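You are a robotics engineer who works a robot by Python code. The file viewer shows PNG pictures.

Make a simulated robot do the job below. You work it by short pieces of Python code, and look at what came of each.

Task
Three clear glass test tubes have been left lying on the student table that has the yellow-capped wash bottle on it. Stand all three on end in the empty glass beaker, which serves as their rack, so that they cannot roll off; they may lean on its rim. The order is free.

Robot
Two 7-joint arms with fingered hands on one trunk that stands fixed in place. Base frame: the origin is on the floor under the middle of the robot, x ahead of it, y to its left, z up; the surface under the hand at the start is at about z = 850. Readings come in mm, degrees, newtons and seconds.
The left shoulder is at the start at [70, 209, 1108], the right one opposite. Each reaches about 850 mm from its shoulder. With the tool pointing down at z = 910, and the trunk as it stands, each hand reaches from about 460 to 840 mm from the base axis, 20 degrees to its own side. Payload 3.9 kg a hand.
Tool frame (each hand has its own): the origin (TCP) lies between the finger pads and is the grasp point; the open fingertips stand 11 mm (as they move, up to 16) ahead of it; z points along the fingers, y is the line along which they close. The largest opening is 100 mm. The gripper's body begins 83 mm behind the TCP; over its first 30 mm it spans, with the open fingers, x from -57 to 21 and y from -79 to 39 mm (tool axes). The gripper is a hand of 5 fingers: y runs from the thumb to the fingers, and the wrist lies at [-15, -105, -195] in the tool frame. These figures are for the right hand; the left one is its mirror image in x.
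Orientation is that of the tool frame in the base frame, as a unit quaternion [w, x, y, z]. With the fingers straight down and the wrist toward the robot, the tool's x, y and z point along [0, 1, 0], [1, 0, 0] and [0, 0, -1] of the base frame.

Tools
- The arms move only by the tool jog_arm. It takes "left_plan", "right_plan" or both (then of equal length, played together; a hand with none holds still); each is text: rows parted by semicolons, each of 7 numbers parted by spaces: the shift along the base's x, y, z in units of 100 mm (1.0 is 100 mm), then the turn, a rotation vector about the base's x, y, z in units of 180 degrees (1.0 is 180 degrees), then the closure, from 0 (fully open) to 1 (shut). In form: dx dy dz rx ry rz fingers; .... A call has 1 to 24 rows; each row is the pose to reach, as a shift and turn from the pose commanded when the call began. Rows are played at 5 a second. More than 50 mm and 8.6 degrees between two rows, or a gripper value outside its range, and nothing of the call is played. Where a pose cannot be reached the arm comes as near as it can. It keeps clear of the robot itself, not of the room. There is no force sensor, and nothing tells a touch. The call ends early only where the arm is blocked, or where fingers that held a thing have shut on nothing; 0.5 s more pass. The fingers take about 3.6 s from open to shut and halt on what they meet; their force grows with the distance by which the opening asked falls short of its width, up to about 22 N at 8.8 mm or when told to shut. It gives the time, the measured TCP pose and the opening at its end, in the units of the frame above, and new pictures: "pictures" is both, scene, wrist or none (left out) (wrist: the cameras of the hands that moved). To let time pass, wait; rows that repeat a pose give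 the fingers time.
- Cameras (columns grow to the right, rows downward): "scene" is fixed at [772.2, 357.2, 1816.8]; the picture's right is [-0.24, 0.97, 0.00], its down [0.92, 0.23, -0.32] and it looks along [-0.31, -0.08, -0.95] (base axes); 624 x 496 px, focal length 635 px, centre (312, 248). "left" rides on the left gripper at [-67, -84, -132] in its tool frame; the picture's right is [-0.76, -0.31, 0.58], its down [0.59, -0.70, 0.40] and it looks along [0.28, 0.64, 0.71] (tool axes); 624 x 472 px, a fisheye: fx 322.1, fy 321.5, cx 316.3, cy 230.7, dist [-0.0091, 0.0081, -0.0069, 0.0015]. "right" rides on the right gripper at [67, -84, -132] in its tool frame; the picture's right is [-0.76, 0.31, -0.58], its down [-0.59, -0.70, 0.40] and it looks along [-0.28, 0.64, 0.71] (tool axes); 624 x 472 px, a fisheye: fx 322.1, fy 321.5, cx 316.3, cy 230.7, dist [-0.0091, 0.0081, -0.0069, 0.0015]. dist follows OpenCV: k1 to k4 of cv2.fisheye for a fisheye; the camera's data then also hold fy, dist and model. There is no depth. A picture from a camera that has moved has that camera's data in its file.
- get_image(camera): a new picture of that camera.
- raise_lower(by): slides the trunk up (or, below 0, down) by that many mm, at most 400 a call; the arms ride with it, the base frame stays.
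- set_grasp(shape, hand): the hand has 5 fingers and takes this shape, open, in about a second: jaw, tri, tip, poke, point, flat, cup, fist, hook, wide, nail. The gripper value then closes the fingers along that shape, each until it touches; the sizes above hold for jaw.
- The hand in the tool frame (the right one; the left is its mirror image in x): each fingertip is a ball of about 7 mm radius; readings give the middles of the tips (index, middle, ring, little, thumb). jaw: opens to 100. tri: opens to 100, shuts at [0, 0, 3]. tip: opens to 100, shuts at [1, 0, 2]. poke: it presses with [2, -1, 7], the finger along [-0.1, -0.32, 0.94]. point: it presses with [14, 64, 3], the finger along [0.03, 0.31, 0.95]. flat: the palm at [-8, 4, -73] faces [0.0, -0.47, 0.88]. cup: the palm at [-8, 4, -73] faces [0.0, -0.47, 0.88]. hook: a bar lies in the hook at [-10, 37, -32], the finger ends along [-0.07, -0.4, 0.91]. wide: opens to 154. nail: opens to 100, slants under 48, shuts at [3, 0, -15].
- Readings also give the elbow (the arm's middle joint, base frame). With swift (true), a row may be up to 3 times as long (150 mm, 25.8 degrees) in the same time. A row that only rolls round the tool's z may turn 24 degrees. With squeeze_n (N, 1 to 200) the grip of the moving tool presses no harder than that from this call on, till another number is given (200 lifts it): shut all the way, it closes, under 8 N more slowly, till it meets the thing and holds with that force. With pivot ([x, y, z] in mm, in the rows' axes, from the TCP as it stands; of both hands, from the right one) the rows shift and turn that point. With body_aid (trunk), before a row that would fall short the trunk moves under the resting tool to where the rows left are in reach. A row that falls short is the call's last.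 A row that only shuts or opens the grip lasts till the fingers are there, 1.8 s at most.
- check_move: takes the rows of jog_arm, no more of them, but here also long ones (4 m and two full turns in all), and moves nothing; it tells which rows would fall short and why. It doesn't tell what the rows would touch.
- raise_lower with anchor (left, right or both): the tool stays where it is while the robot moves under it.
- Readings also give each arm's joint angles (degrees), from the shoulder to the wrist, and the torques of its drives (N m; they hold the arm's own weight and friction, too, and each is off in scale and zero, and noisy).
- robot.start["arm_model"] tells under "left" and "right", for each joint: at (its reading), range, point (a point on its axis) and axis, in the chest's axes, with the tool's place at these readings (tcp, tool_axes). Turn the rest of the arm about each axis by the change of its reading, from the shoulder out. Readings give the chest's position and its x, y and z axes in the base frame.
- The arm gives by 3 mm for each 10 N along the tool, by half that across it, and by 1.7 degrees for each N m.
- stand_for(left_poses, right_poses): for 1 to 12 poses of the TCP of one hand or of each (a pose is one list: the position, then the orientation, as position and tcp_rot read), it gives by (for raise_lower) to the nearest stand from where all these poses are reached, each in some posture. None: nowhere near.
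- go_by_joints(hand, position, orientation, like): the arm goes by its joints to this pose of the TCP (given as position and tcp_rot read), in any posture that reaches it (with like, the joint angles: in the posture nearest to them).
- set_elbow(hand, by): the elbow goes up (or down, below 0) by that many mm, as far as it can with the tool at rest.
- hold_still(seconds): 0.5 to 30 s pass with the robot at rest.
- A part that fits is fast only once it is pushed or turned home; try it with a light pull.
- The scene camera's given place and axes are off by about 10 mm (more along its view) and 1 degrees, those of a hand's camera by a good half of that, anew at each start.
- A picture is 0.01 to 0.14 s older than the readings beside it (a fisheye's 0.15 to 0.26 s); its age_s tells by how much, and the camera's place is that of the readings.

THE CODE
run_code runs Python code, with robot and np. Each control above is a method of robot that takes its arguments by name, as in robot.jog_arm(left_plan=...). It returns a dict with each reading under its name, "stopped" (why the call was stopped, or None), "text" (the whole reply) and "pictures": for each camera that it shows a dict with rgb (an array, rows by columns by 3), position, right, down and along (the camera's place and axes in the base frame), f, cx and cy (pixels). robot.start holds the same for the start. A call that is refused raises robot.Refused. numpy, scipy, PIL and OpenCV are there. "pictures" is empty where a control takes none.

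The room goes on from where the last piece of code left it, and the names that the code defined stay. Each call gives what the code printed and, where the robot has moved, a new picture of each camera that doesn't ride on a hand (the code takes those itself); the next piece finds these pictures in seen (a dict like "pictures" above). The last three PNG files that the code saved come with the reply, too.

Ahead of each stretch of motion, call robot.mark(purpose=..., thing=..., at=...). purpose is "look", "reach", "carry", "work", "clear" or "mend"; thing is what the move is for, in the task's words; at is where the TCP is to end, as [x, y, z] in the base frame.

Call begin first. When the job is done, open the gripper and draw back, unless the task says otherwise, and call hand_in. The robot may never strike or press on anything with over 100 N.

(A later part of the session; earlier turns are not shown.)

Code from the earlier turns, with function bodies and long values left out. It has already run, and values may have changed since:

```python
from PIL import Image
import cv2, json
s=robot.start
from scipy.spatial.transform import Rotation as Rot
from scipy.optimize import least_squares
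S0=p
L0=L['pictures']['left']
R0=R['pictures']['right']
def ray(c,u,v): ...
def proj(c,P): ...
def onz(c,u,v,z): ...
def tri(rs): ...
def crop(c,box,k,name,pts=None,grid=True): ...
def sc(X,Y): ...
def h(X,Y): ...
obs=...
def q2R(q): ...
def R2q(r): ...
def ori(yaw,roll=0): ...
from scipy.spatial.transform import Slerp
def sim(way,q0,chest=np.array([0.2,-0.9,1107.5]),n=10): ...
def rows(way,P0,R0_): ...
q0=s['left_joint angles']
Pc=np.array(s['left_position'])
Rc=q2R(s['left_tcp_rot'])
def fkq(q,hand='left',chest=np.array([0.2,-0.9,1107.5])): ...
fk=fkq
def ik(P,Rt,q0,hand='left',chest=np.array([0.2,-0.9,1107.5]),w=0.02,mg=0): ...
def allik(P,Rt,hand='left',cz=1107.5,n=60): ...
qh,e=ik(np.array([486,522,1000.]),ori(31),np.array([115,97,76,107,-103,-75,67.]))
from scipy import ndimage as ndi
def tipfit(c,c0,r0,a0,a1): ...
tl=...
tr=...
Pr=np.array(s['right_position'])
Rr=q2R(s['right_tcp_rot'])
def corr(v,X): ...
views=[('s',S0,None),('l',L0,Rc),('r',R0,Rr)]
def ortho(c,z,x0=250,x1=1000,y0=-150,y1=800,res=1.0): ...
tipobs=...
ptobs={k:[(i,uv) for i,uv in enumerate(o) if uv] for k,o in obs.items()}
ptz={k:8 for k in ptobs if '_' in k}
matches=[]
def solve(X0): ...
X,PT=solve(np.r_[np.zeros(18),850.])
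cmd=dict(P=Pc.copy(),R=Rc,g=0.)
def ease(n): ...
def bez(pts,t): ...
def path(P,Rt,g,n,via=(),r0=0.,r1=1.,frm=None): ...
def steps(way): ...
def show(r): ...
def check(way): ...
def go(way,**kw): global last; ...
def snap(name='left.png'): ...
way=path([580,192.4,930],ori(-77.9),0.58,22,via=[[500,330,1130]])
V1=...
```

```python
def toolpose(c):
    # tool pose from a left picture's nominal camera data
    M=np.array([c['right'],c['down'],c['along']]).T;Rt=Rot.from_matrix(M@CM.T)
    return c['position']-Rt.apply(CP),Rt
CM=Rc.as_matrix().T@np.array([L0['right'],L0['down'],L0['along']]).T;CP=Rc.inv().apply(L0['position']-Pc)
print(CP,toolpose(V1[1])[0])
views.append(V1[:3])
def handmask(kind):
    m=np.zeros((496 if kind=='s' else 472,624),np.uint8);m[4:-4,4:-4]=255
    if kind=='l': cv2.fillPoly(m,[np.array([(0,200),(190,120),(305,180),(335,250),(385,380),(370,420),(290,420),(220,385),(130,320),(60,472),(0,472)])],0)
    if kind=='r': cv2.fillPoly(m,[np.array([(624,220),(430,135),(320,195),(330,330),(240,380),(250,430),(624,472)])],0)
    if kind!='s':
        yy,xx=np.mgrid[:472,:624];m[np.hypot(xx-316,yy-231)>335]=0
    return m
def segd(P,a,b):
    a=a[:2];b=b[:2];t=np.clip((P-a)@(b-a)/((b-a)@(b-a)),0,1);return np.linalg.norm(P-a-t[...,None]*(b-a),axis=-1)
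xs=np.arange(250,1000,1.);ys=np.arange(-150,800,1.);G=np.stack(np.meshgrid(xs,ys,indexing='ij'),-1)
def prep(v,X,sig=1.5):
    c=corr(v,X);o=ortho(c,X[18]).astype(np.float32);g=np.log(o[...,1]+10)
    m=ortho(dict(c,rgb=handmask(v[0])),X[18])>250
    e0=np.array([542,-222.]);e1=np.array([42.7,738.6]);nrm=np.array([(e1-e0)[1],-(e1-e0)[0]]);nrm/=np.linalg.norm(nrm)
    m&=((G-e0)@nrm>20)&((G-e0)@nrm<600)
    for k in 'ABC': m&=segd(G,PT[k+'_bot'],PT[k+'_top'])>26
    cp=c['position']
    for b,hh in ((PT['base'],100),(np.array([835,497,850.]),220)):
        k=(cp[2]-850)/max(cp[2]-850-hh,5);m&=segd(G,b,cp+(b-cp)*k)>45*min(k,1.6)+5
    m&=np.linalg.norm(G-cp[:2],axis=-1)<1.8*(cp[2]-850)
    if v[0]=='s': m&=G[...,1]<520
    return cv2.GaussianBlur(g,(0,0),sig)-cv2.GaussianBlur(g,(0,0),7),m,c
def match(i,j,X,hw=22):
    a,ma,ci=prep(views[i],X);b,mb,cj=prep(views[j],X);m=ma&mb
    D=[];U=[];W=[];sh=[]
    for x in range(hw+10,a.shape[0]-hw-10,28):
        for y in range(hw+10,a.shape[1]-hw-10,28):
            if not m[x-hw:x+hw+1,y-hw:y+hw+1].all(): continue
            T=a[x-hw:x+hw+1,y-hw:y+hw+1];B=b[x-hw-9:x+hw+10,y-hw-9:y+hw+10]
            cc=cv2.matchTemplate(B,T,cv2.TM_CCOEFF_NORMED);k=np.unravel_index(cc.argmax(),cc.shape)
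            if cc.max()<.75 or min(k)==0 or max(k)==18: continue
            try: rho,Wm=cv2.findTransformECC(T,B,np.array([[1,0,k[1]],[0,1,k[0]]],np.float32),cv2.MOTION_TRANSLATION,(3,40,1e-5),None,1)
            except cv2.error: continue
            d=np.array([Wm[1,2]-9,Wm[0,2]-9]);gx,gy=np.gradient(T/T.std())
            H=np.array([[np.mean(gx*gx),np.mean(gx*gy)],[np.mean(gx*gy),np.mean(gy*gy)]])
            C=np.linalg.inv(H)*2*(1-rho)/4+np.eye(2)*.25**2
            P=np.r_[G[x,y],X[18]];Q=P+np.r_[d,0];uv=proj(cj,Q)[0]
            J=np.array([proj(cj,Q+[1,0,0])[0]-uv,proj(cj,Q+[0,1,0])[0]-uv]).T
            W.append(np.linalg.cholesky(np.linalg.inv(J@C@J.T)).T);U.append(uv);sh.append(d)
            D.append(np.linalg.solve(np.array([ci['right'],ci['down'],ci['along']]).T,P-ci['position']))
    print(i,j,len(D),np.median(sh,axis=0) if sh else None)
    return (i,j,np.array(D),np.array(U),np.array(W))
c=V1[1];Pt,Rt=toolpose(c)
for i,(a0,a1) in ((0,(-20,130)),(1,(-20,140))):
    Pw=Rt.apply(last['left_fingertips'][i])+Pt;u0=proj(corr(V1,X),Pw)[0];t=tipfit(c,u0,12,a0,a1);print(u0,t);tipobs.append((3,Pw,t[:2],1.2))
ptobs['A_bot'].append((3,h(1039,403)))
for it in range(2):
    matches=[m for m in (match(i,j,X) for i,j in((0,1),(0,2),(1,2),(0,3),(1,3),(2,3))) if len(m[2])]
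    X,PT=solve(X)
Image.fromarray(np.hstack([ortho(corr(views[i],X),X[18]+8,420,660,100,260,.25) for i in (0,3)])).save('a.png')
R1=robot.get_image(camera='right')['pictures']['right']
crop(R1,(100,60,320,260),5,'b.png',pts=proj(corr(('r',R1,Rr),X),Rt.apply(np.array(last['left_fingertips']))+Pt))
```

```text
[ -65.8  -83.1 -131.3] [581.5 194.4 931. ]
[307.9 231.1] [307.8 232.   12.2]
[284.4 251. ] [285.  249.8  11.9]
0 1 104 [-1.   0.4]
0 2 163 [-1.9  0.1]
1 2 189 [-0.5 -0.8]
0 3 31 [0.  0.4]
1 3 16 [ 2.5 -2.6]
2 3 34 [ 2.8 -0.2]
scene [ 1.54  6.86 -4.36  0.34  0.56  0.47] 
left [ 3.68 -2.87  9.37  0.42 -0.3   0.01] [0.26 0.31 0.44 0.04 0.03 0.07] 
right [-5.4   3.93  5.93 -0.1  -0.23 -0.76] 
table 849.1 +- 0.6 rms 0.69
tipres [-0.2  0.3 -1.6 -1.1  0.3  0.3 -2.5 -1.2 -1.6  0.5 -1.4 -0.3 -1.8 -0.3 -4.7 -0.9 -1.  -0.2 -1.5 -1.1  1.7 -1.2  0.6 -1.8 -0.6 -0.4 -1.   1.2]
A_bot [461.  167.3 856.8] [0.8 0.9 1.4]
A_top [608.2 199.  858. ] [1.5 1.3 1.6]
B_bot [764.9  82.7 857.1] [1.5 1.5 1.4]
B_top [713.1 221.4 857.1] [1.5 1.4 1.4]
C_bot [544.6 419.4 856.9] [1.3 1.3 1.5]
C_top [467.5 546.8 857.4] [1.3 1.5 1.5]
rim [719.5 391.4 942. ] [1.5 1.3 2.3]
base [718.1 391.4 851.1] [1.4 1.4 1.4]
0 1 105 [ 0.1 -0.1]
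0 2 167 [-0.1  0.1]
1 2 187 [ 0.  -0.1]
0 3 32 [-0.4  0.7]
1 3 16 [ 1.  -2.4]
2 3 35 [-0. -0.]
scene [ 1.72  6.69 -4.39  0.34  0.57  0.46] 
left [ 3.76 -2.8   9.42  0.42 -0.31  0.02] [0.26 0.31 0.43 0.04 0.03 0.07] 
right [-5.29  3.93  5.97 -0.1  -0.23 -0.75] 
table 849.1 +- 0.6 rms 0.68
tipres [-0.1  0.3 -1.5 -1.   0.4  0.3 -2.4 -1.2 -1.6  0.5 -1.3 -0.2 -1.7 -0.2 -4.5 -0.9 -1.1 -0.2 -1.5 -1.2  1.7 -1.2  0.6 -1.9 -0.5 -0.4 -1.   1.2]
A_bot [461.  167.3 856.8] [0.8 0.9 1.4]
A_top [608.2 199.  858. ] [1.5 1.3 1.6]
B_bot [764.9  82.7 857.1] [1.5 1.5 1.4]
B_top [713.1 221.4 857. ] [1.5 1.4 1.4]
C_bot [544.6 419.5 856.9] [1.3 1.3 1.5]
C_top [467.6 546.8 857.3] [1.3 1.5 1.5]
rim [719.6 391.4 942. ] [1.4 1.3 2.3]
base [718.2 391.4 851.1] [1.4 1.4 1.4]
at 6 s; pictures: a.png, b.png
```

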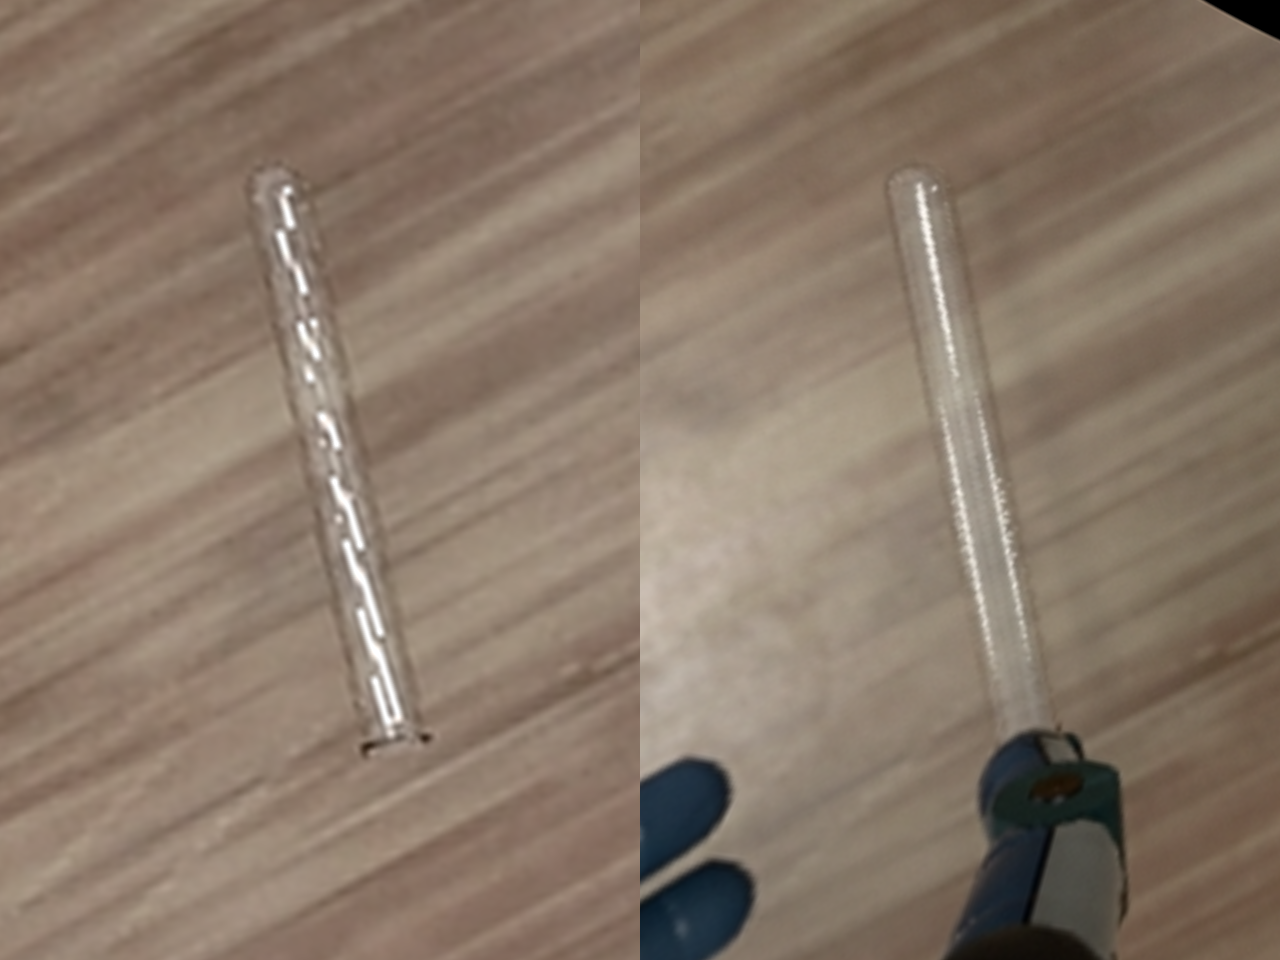

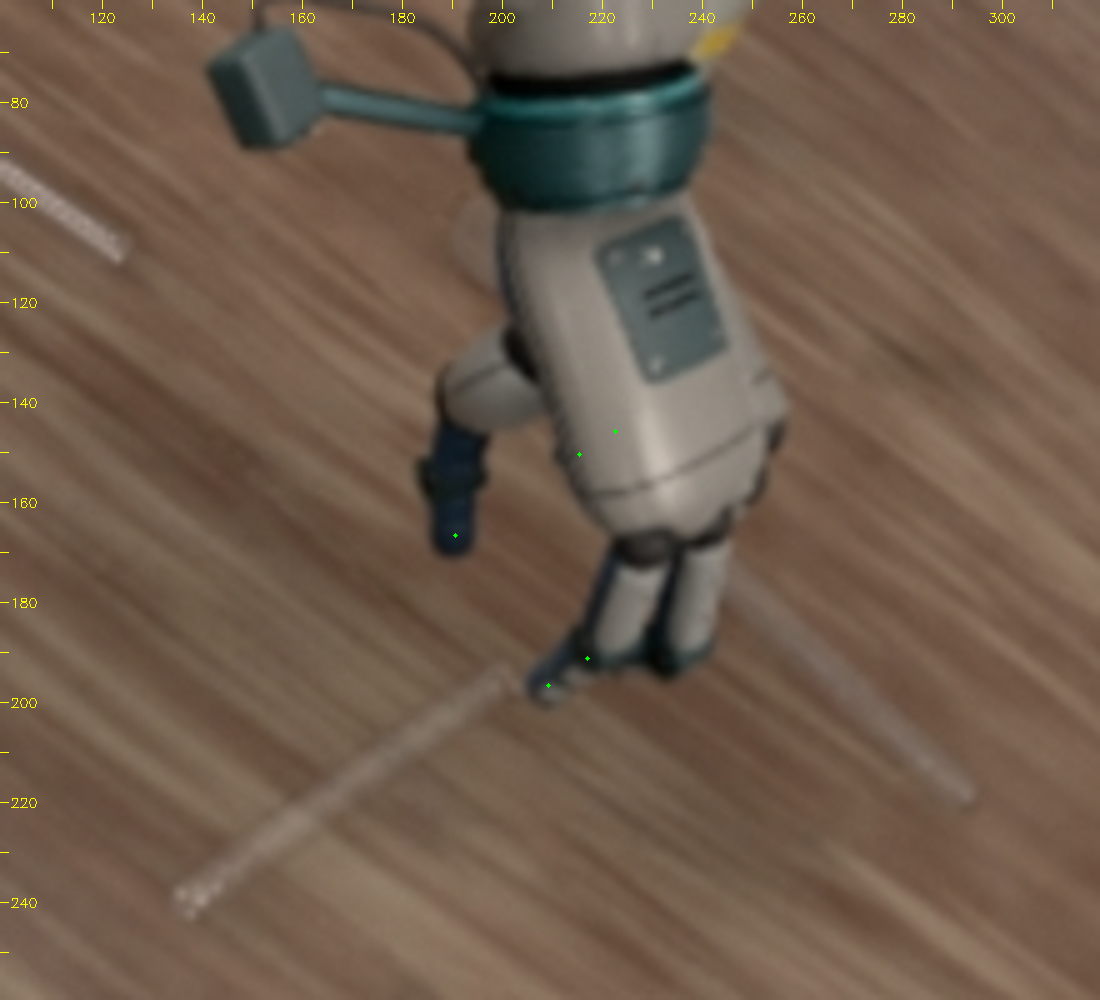

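```python
CP=np.array([-67,-84,-132.])
go(path([579.5,192.3,862],ori(-78.3),0.64,7))
V2=snap();print(toolpose(V2[1])[0],toolpose(V1[1])[0])
Pt,Rt=toolpose(V2[1])
ax=np.array([PT['A_bot']+(PT['A_top']-PT['A_bot'])*t for t in np.linspace(0,1,11)])
crop(V2[1],(220,100,580,380),4,'a.png',pts=proj(corr(V2,X),np.r_[ax,Rt.apply(np.array(last['left_fingertips']))+Pt]))
R1=robot.get_image(camera='right')['pictures']['right']
crop(R1,(120,150,250,260),8,'b.png')
```

```text
stopped None t 7.4
left_position [581.5, 190.9, 862.1]
left_grip_width 35.2
left_fingertips [[-9.6, 25.3, 3.6], [8.8, 25.7, 5.2], [23.0, -16.5, -41.2], [33.2, -16.9, -49.8], [-0.1, -25.4, 2.8]]
left_joint angles [97.9, 52.4, 70.6, 80.8, 112.0, 67.9, 96.9]
left_joint torques [15.76, -0.67, 9.12, -0.47, 0.6, -0.04, 0.11]
left_elbow [266.8, 420.5, 1123.6]
chest position [0.2, -0.9, 1107.5]
cmd [579.5 192.3 862. ] rot err [0.2 0.3 0.1]
[582.1 192.5 862.4] [582.9 193.8 930.3]
at 7 s; pictures: scene, left.png, a.png, b.png
```

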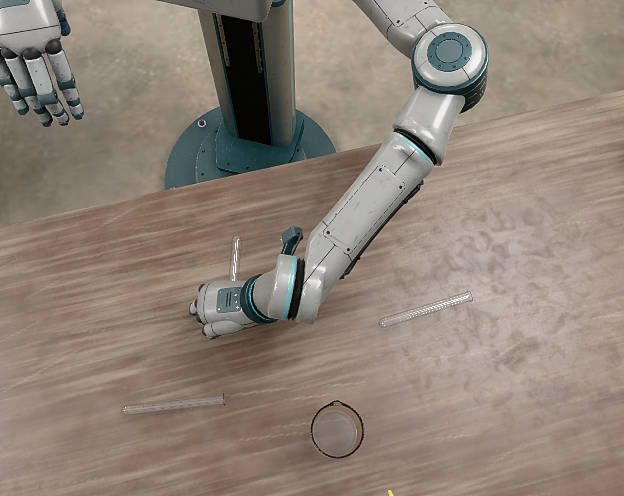

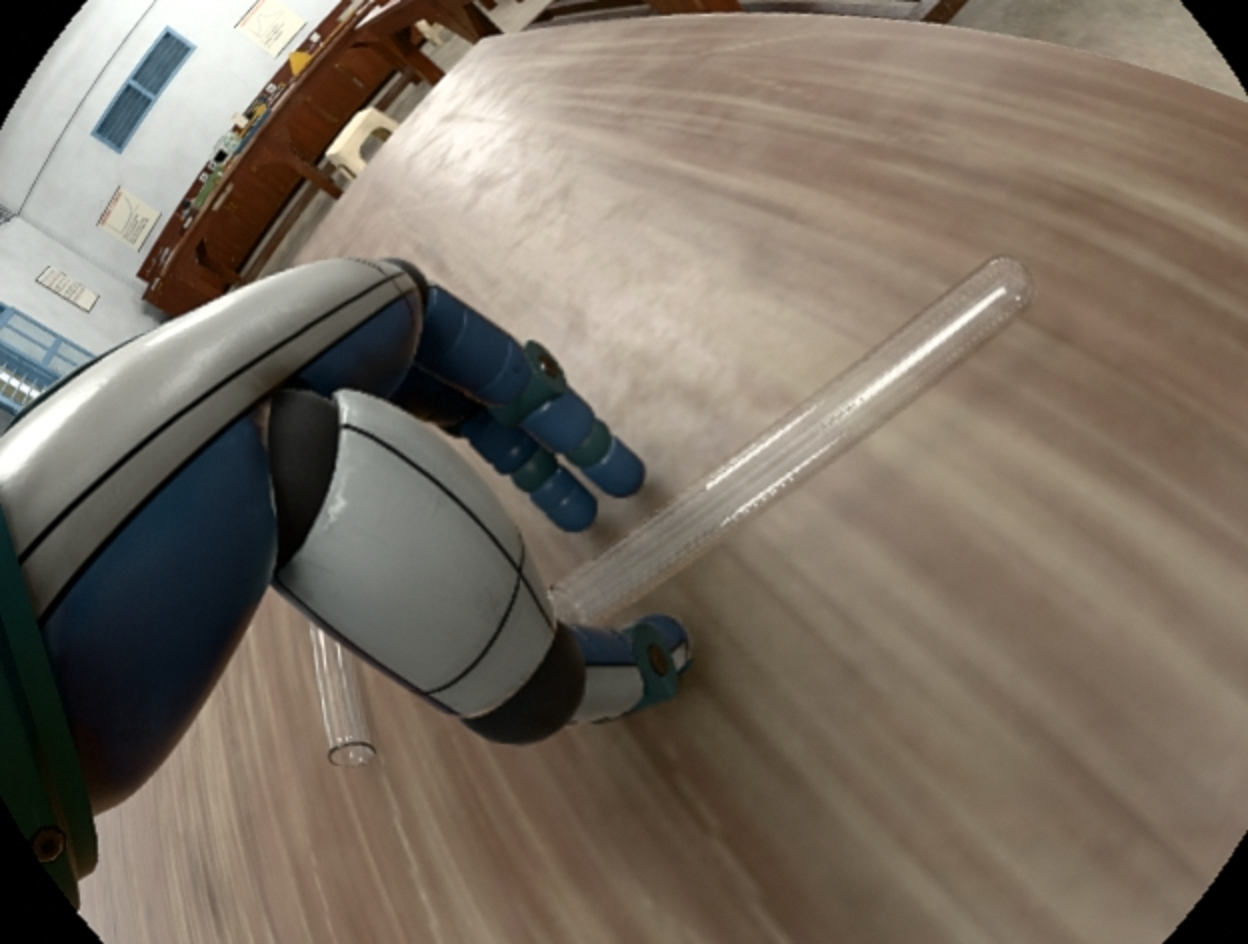

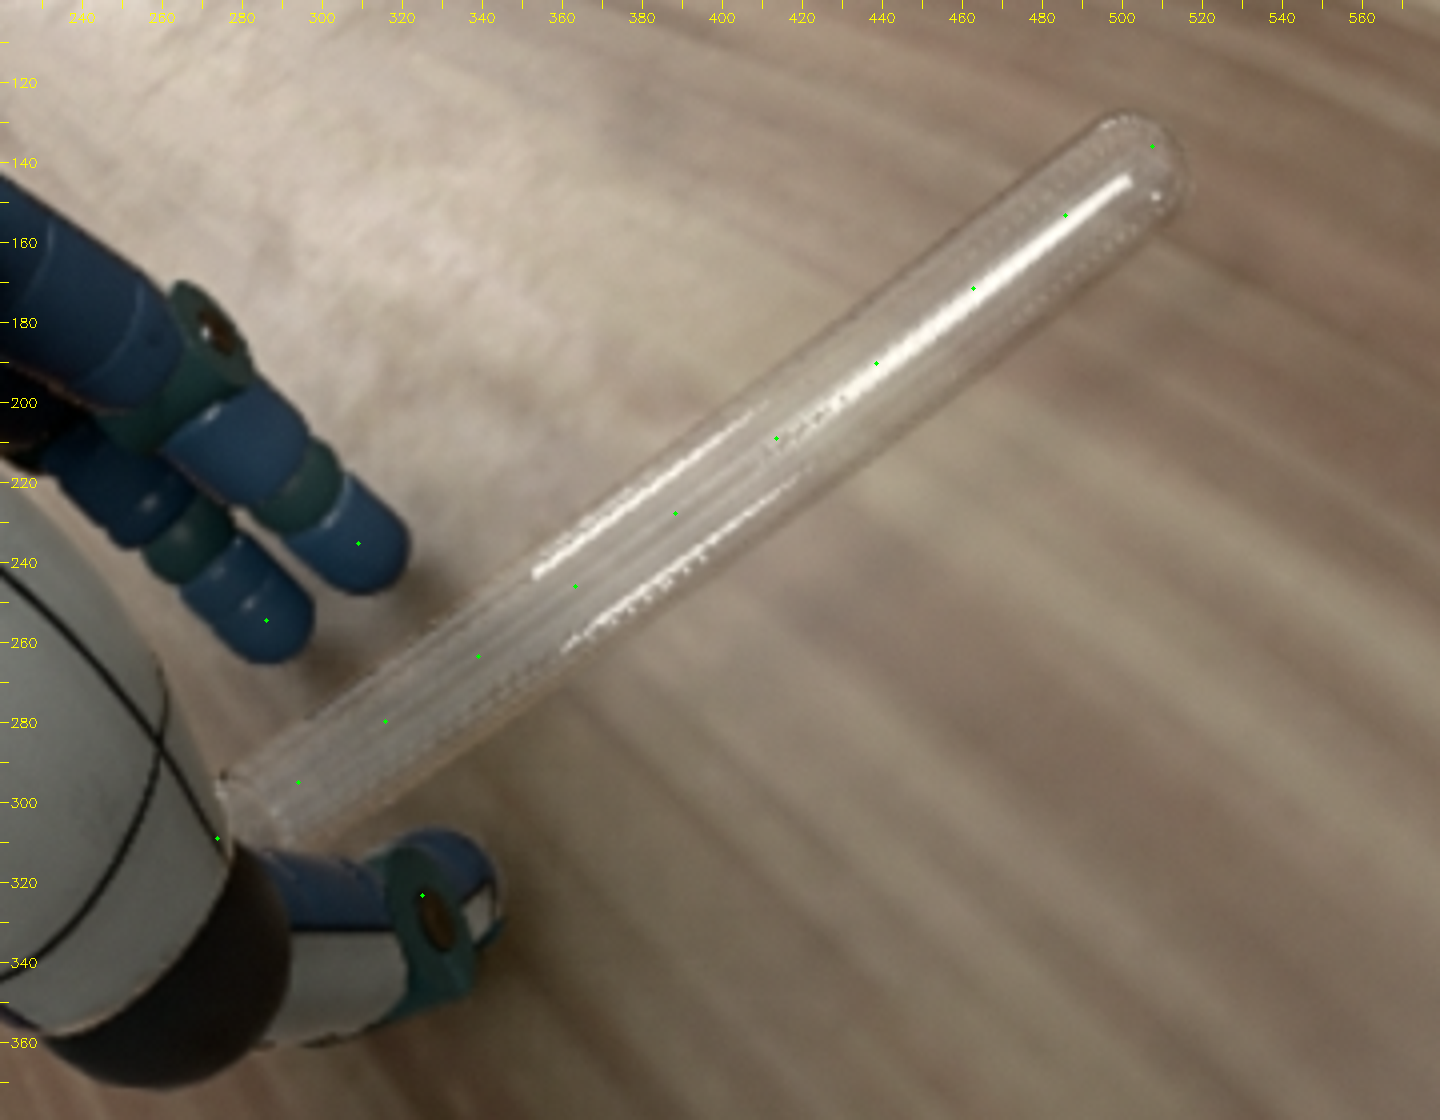

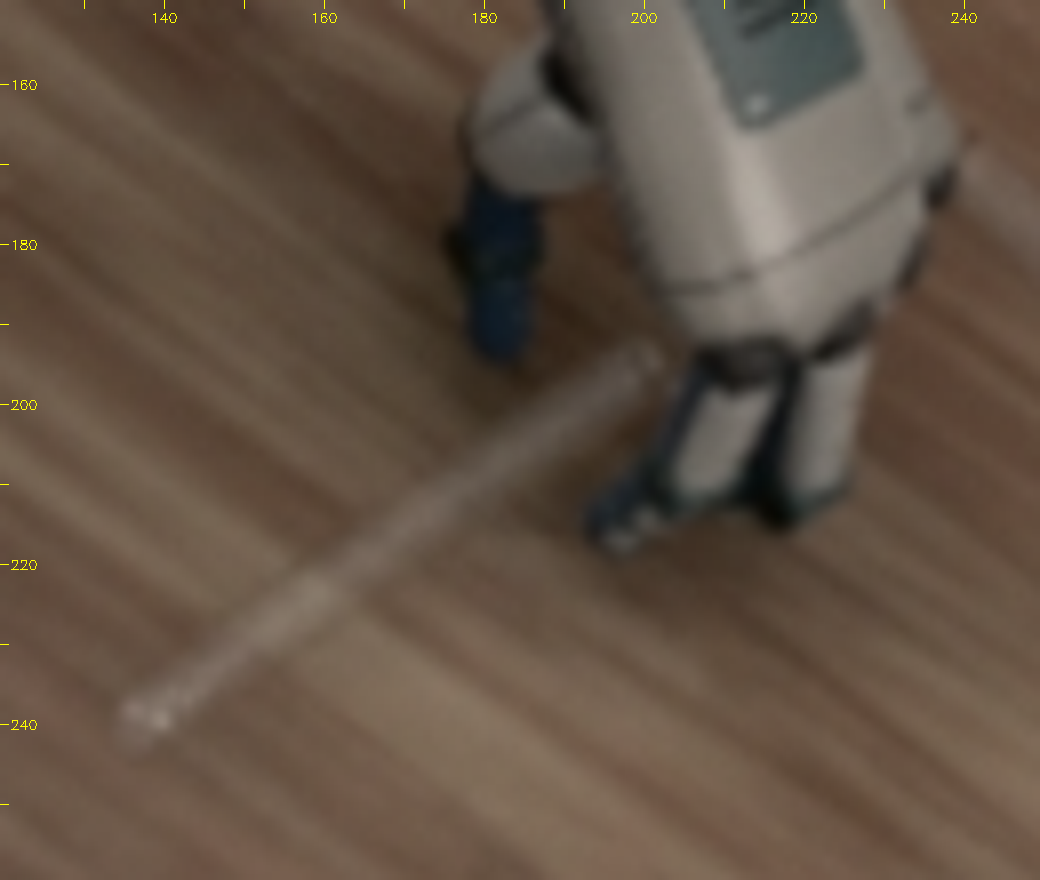

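```python
P=np.array([579.5,192.8,861.3])
go([(P,cmd['R'],0.70),(P,cmd['R'],1.0)],squeeze_n=10)
V3=snap()
```

```text
stopped None t 10.8
left_position [579.9, 193.3, 862.1]
left_grip_width 11.3
left_fingertips [[-8.9, 6.9, 1.3], [7.8, 7.6, 2.8], [23.7, -17.9, -45.9], [30.9, -16.8, -55.1], [0.3, -19.4, 3.2]]
left_joint angles [97.8, 52.5, 70.6, 80.9, 112.0, 67.9, 96.8]
left_joint torques [14.28, -1.2, 8.66, -0.84, 0.43, 0.01, 0.0]
left_elbow [266.8, 420.5, 1123.6]
chest position [0.0, -1.0, 1107.5]
cmd [579.5 192.8 861.3] rot err [0.3 0.3 0.1]
at 11 s; pictures: scene, left.png
```

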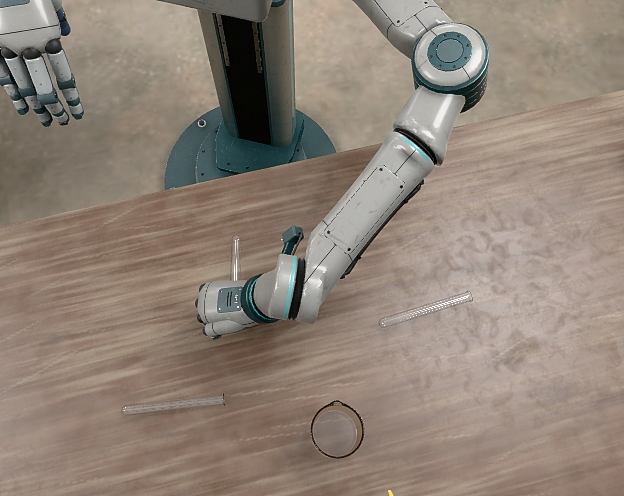

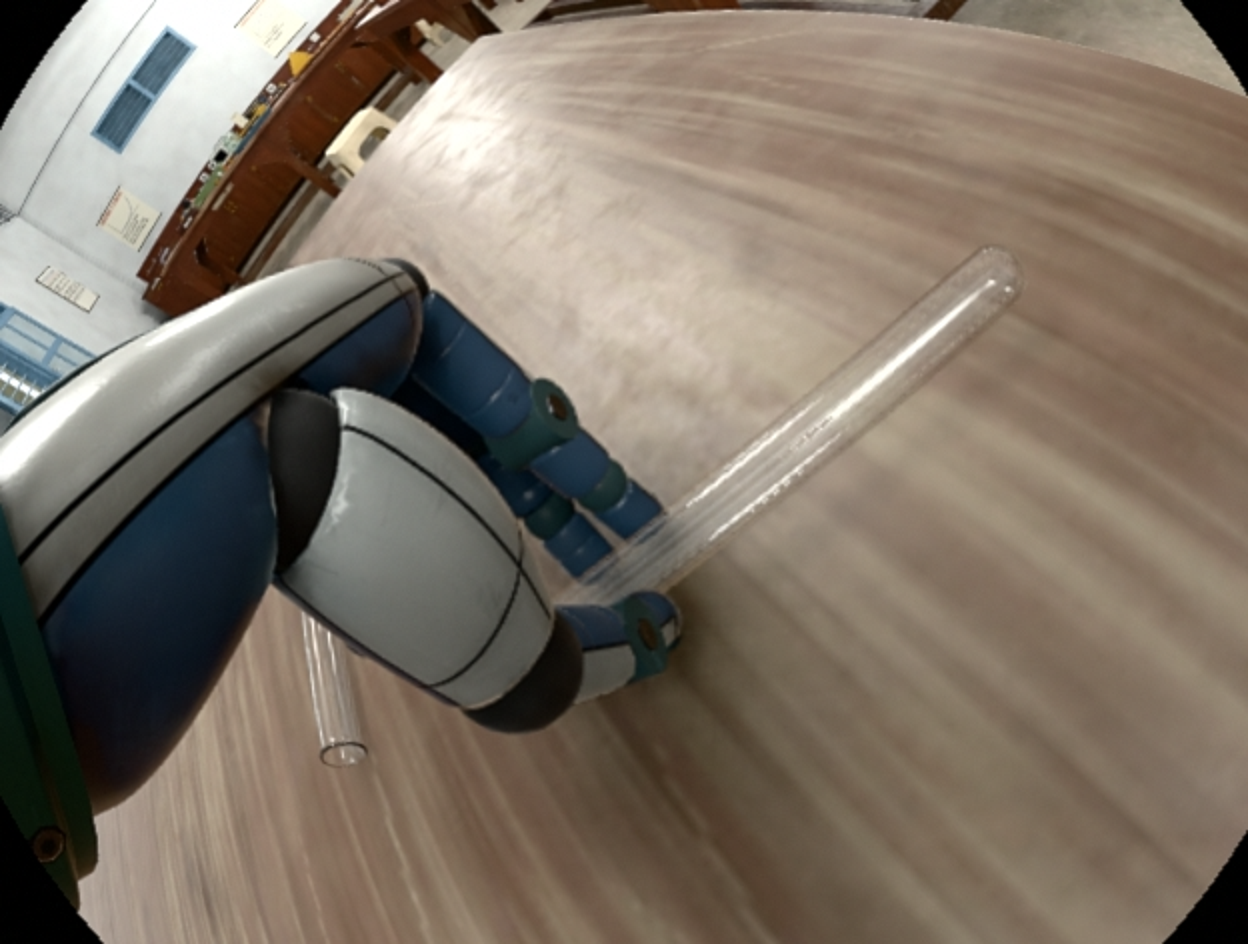

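```python
for V,uv in((V1,(480,762)),(V2,(352,753)),(V3,(344,753))): print(onz(corr(V,X),*h(*uv),858))
Sn=seen['scene']
Image.fromarray(np.hstack([ortho(corr(('s',c,None),X),X[18]+8,660,820,60,250,.25) for c in (S0,Sn)])).save('a.png')
R1=robot.get_image(camera='right')['pictures']['right']
crop(R1,(120,130,310,260),7,'b.png')
crop(V3[1],(250,220,380,350),8,'c.png')
```

```text
[713.3 220.  858. ]
[707.9 221.7 858. ]
[712.6 222.2 858. ]
at 11 s; pictures: a.png, b.png, c.png
```

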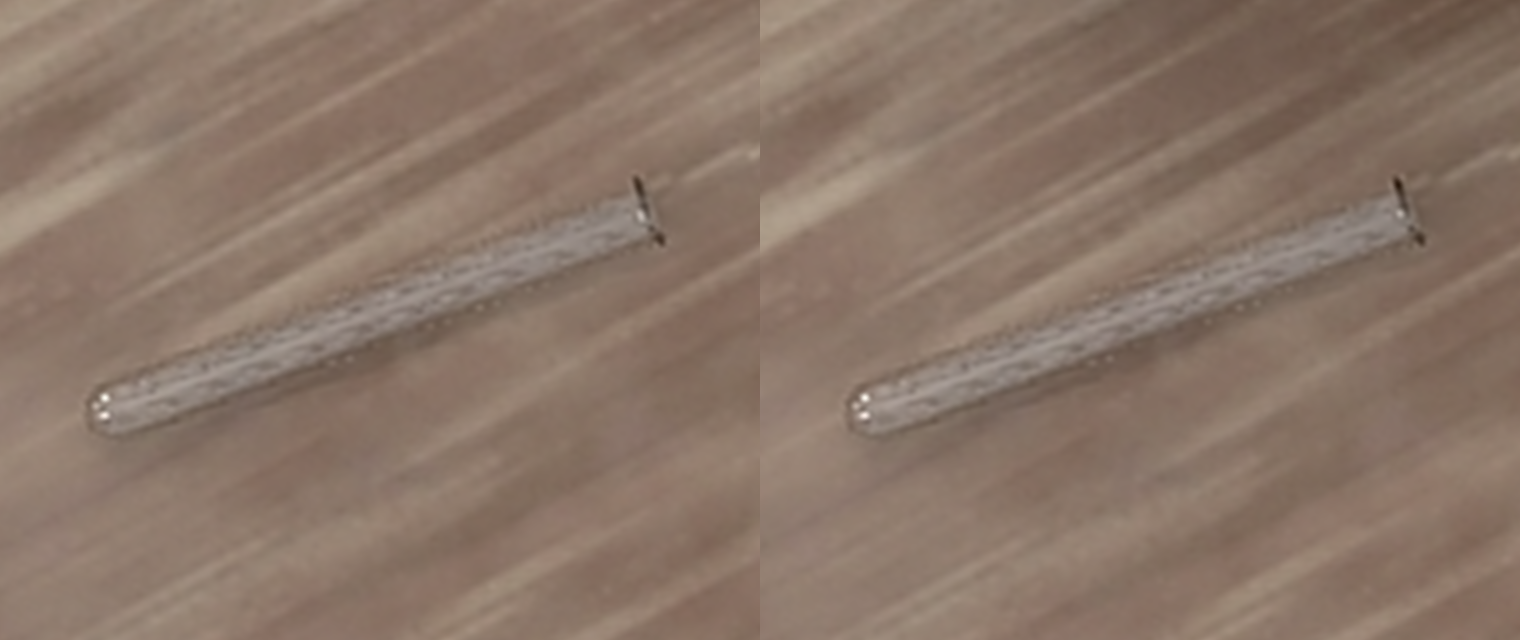

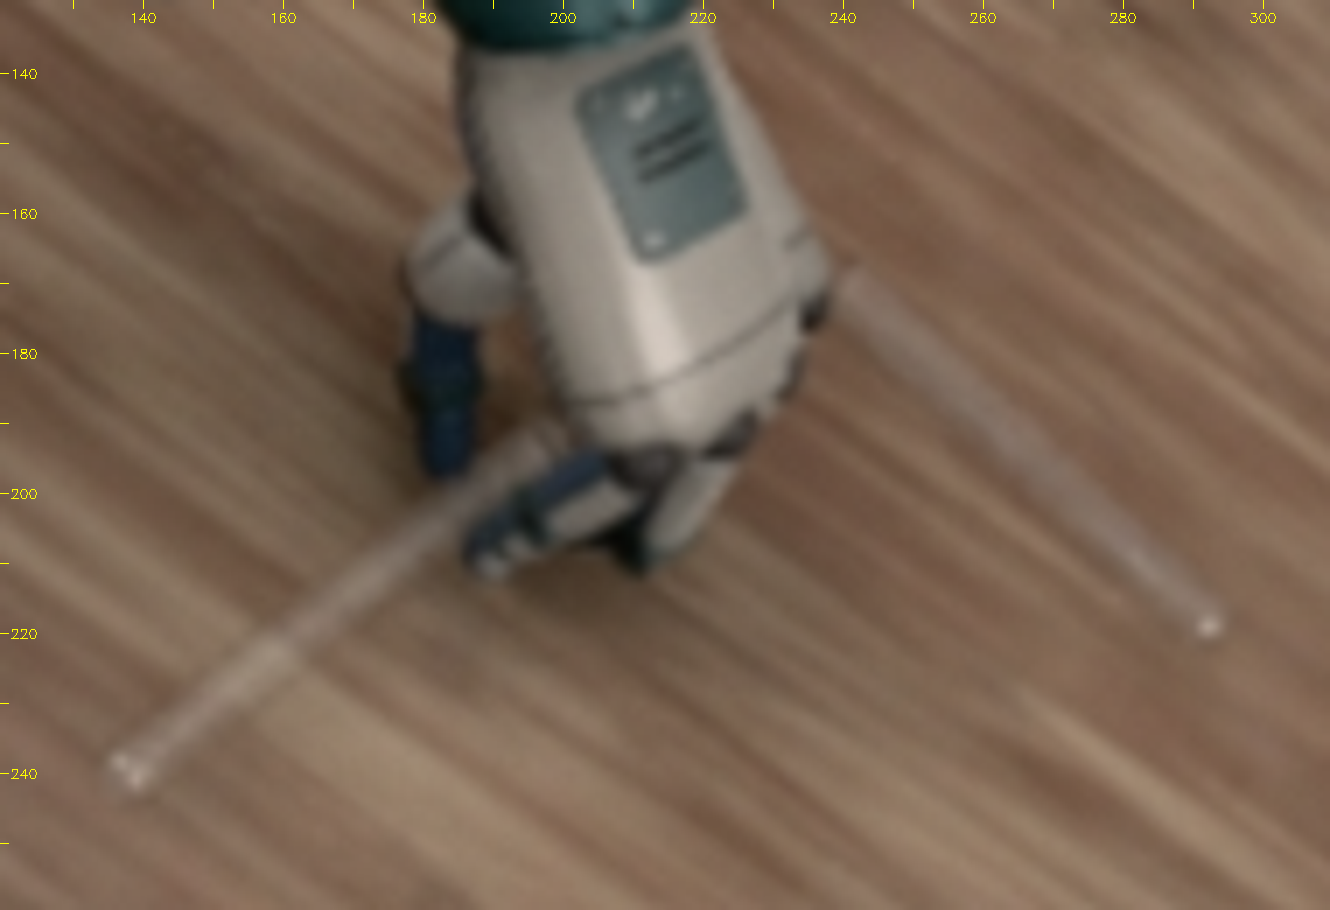

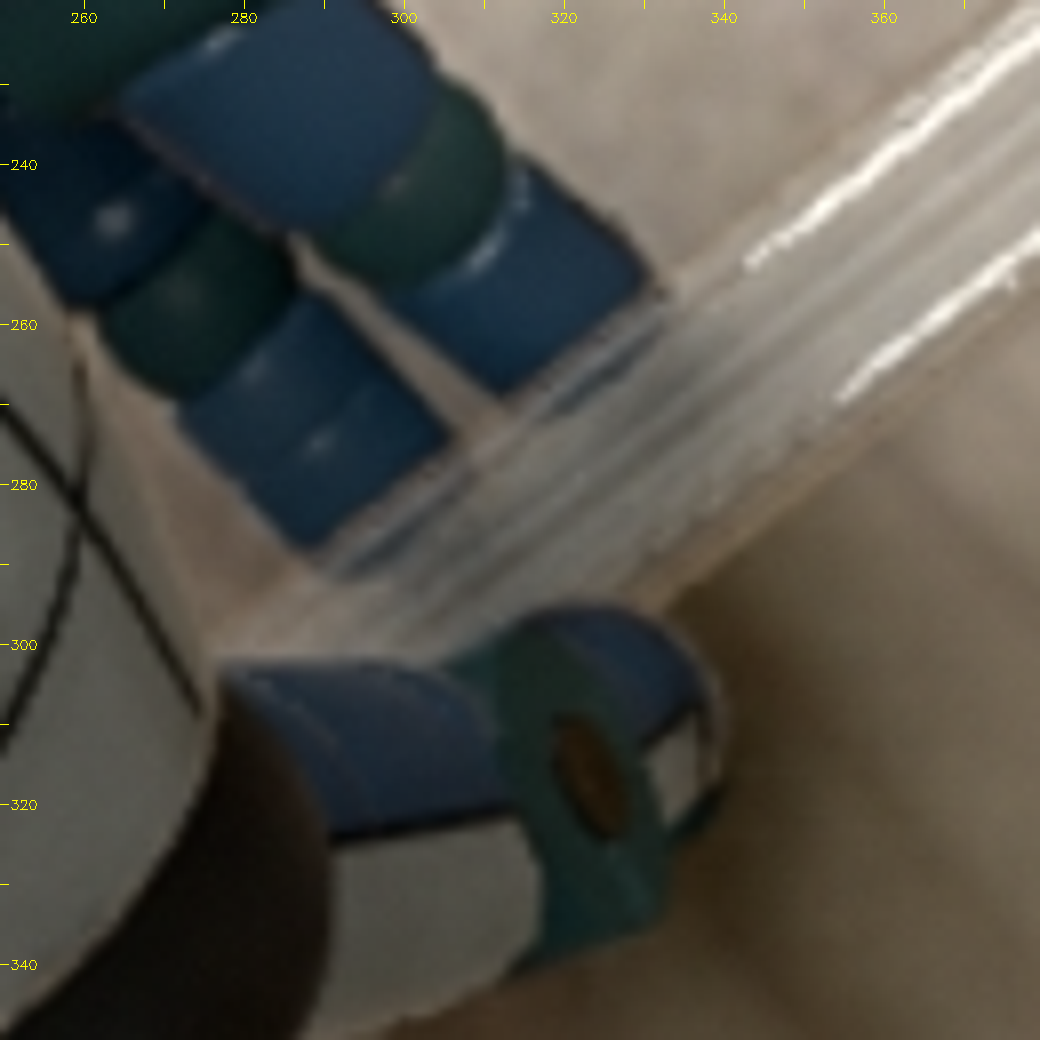

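```python
robot.mark(purpose='carry',thing='first test tube',at=[738,412,968])
P=cmd['P'].copy()
go([(P+[0,0,z],cmd['R'],1.0) for z in (4,11,19,28,40,52,60)])
V4=snap()
R4=robot.get_image(camera='right')['pictures']['right']
crop(R4,(120,130,310,260),7,'b.png')
```

```text
stopped None t 12.6
left_position [579.7, 193.7, 921.3]
left_grip_width 9.1
left_fingertips [[-8.8, 7.0, 2.1], [7.9, 7.2, 4.4], [22.8, -20.5, -54.9], [32.2, -17.5, -61.8], [0.3, -19.4, 3.2]]
left_joint angles [103.5, 53.6, 72.6, 82.0, 109.4, 75.1, 98.7]
left_joint torques [15.31, -1.52, 9.87, -1.05, 0.68, -0.11, 0.0]
left_elbow [259.6, 424.7, 1144.0]
chest position [-0.6, -0.6, 1108.4]
cmd [579.5 192.8 921.3] rot err [0.2 0.1 0.1]
at 13 s; pictures: scene, left.png, b.png
```

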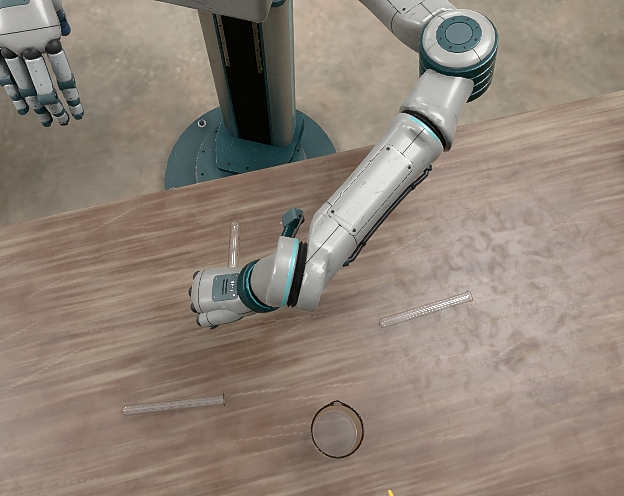

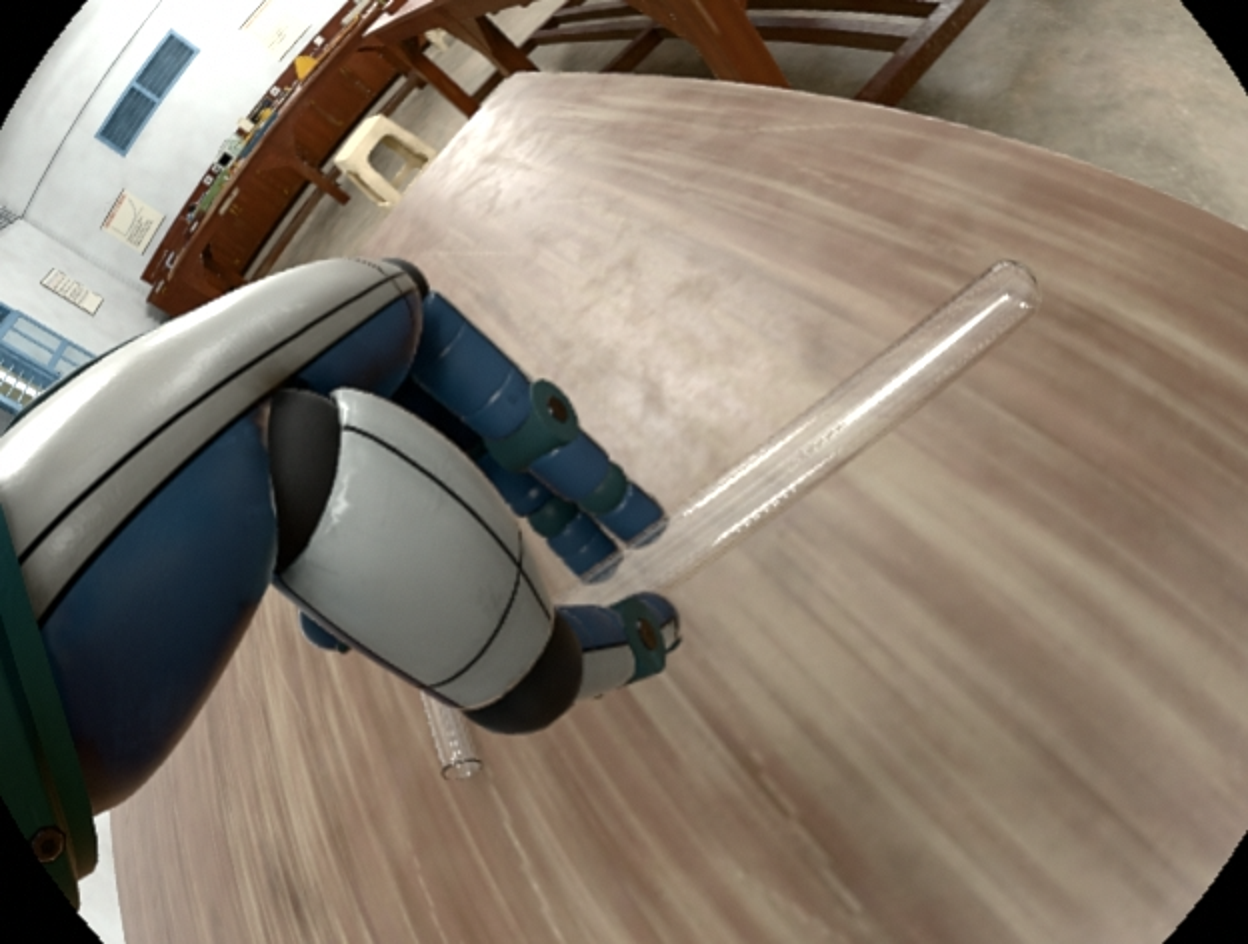

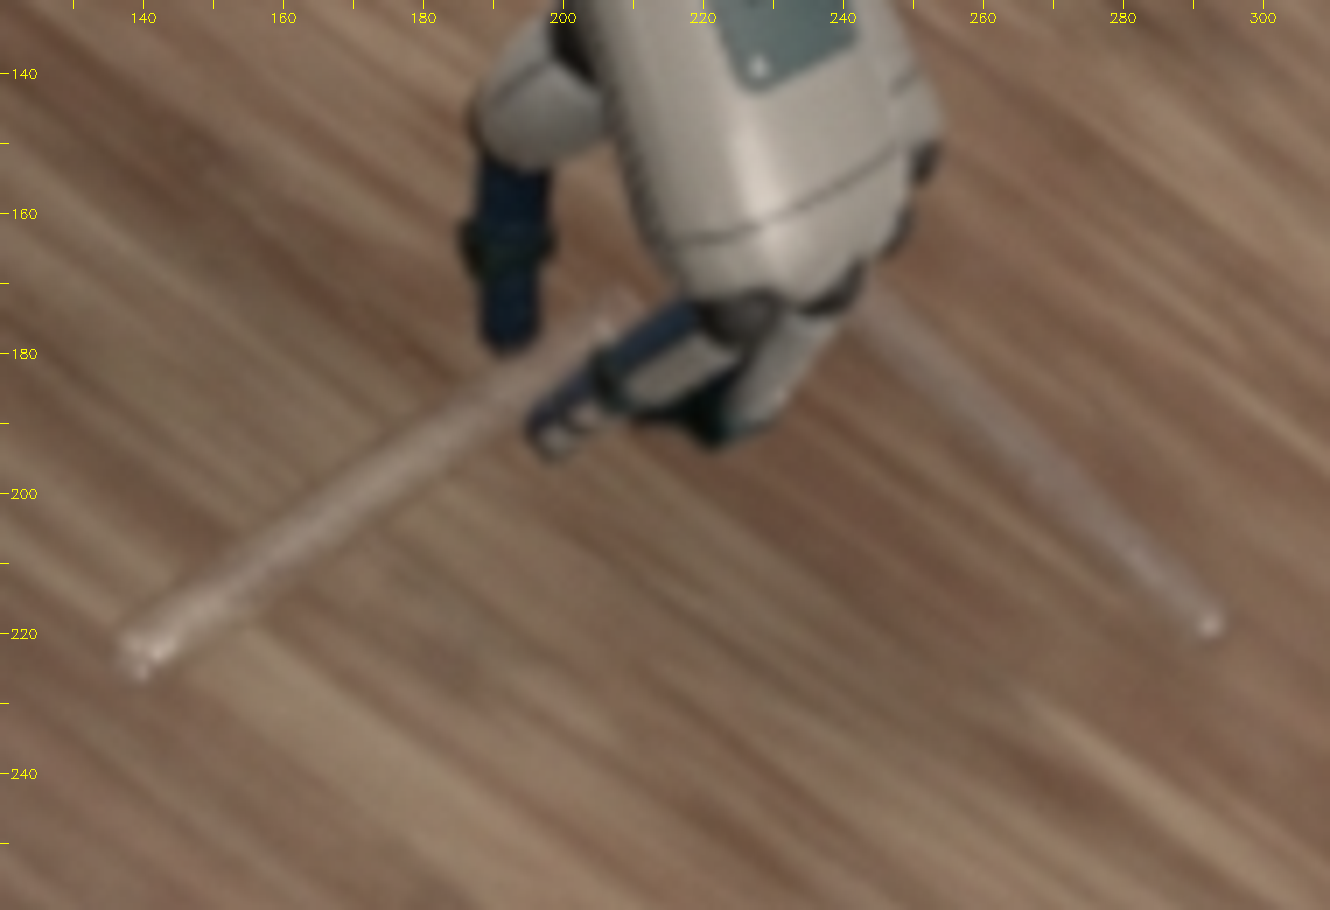

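```python
V5=snap(None)
def tubepts(V,b,t,rad=7.6,n=16):
    # outline of a tube given in base frame
    c=corr(V,X);b=np.array(b);t=np.array(t);a=(t-b)/np.linalg.norm(t-b);out=[]
    for s_ in np.linspace(rad,np.linalg.norm(t-b),n):
        P=b+a*s_;nn=np.cross(a,P-c['position']);nn/=np.linalg.norm(nn);out+=[P+rad*nn,P-rad*nn]
    P=b+a*rad;v=(P-c['position']);v/=np.linalg.norm(v);nn=np.cross(a,v);nn/=np.linalg.norm(nn);m=np.cross(nn,v)
    out+=[P+rad*(np.cos(t_)*nn+np.sin(t_)*m) for t_ in np.linspace(0,np.pi,7)]
    return proj(c,np.array(out))
Pt,Rt=toolpose(V5[1])
S5=seen['scene']
bc,e=tri([ray(corr(V5,X),*h(1011,289)),ray(corr(('r',R4,Rr),X),141,222.5),ray(corr(('s',S5,None),X),235.6,227.5)]);print(bc,e,Rt.inv().apply(bc-Pt))
crop(V5[1],(260,110,540,350),5,'a.png')
crop(S5,(190,200,290,340),8,'b.png')
Image.fromarray(np.hstack([cv2.resize(V[1]['rgb'][230:340,260:370],None,fx=5,fy=5,interpolation=cv2.INTER_CUBIC) for V in (V3,V4,V5)])).save('c.png')
```

```text
[466.3 172.7 914.8] [3.7, 1.5, 3.2] [-115.7   -2.8    6.6]
at 13 s; pictures: a.png, b.png, c.png
```

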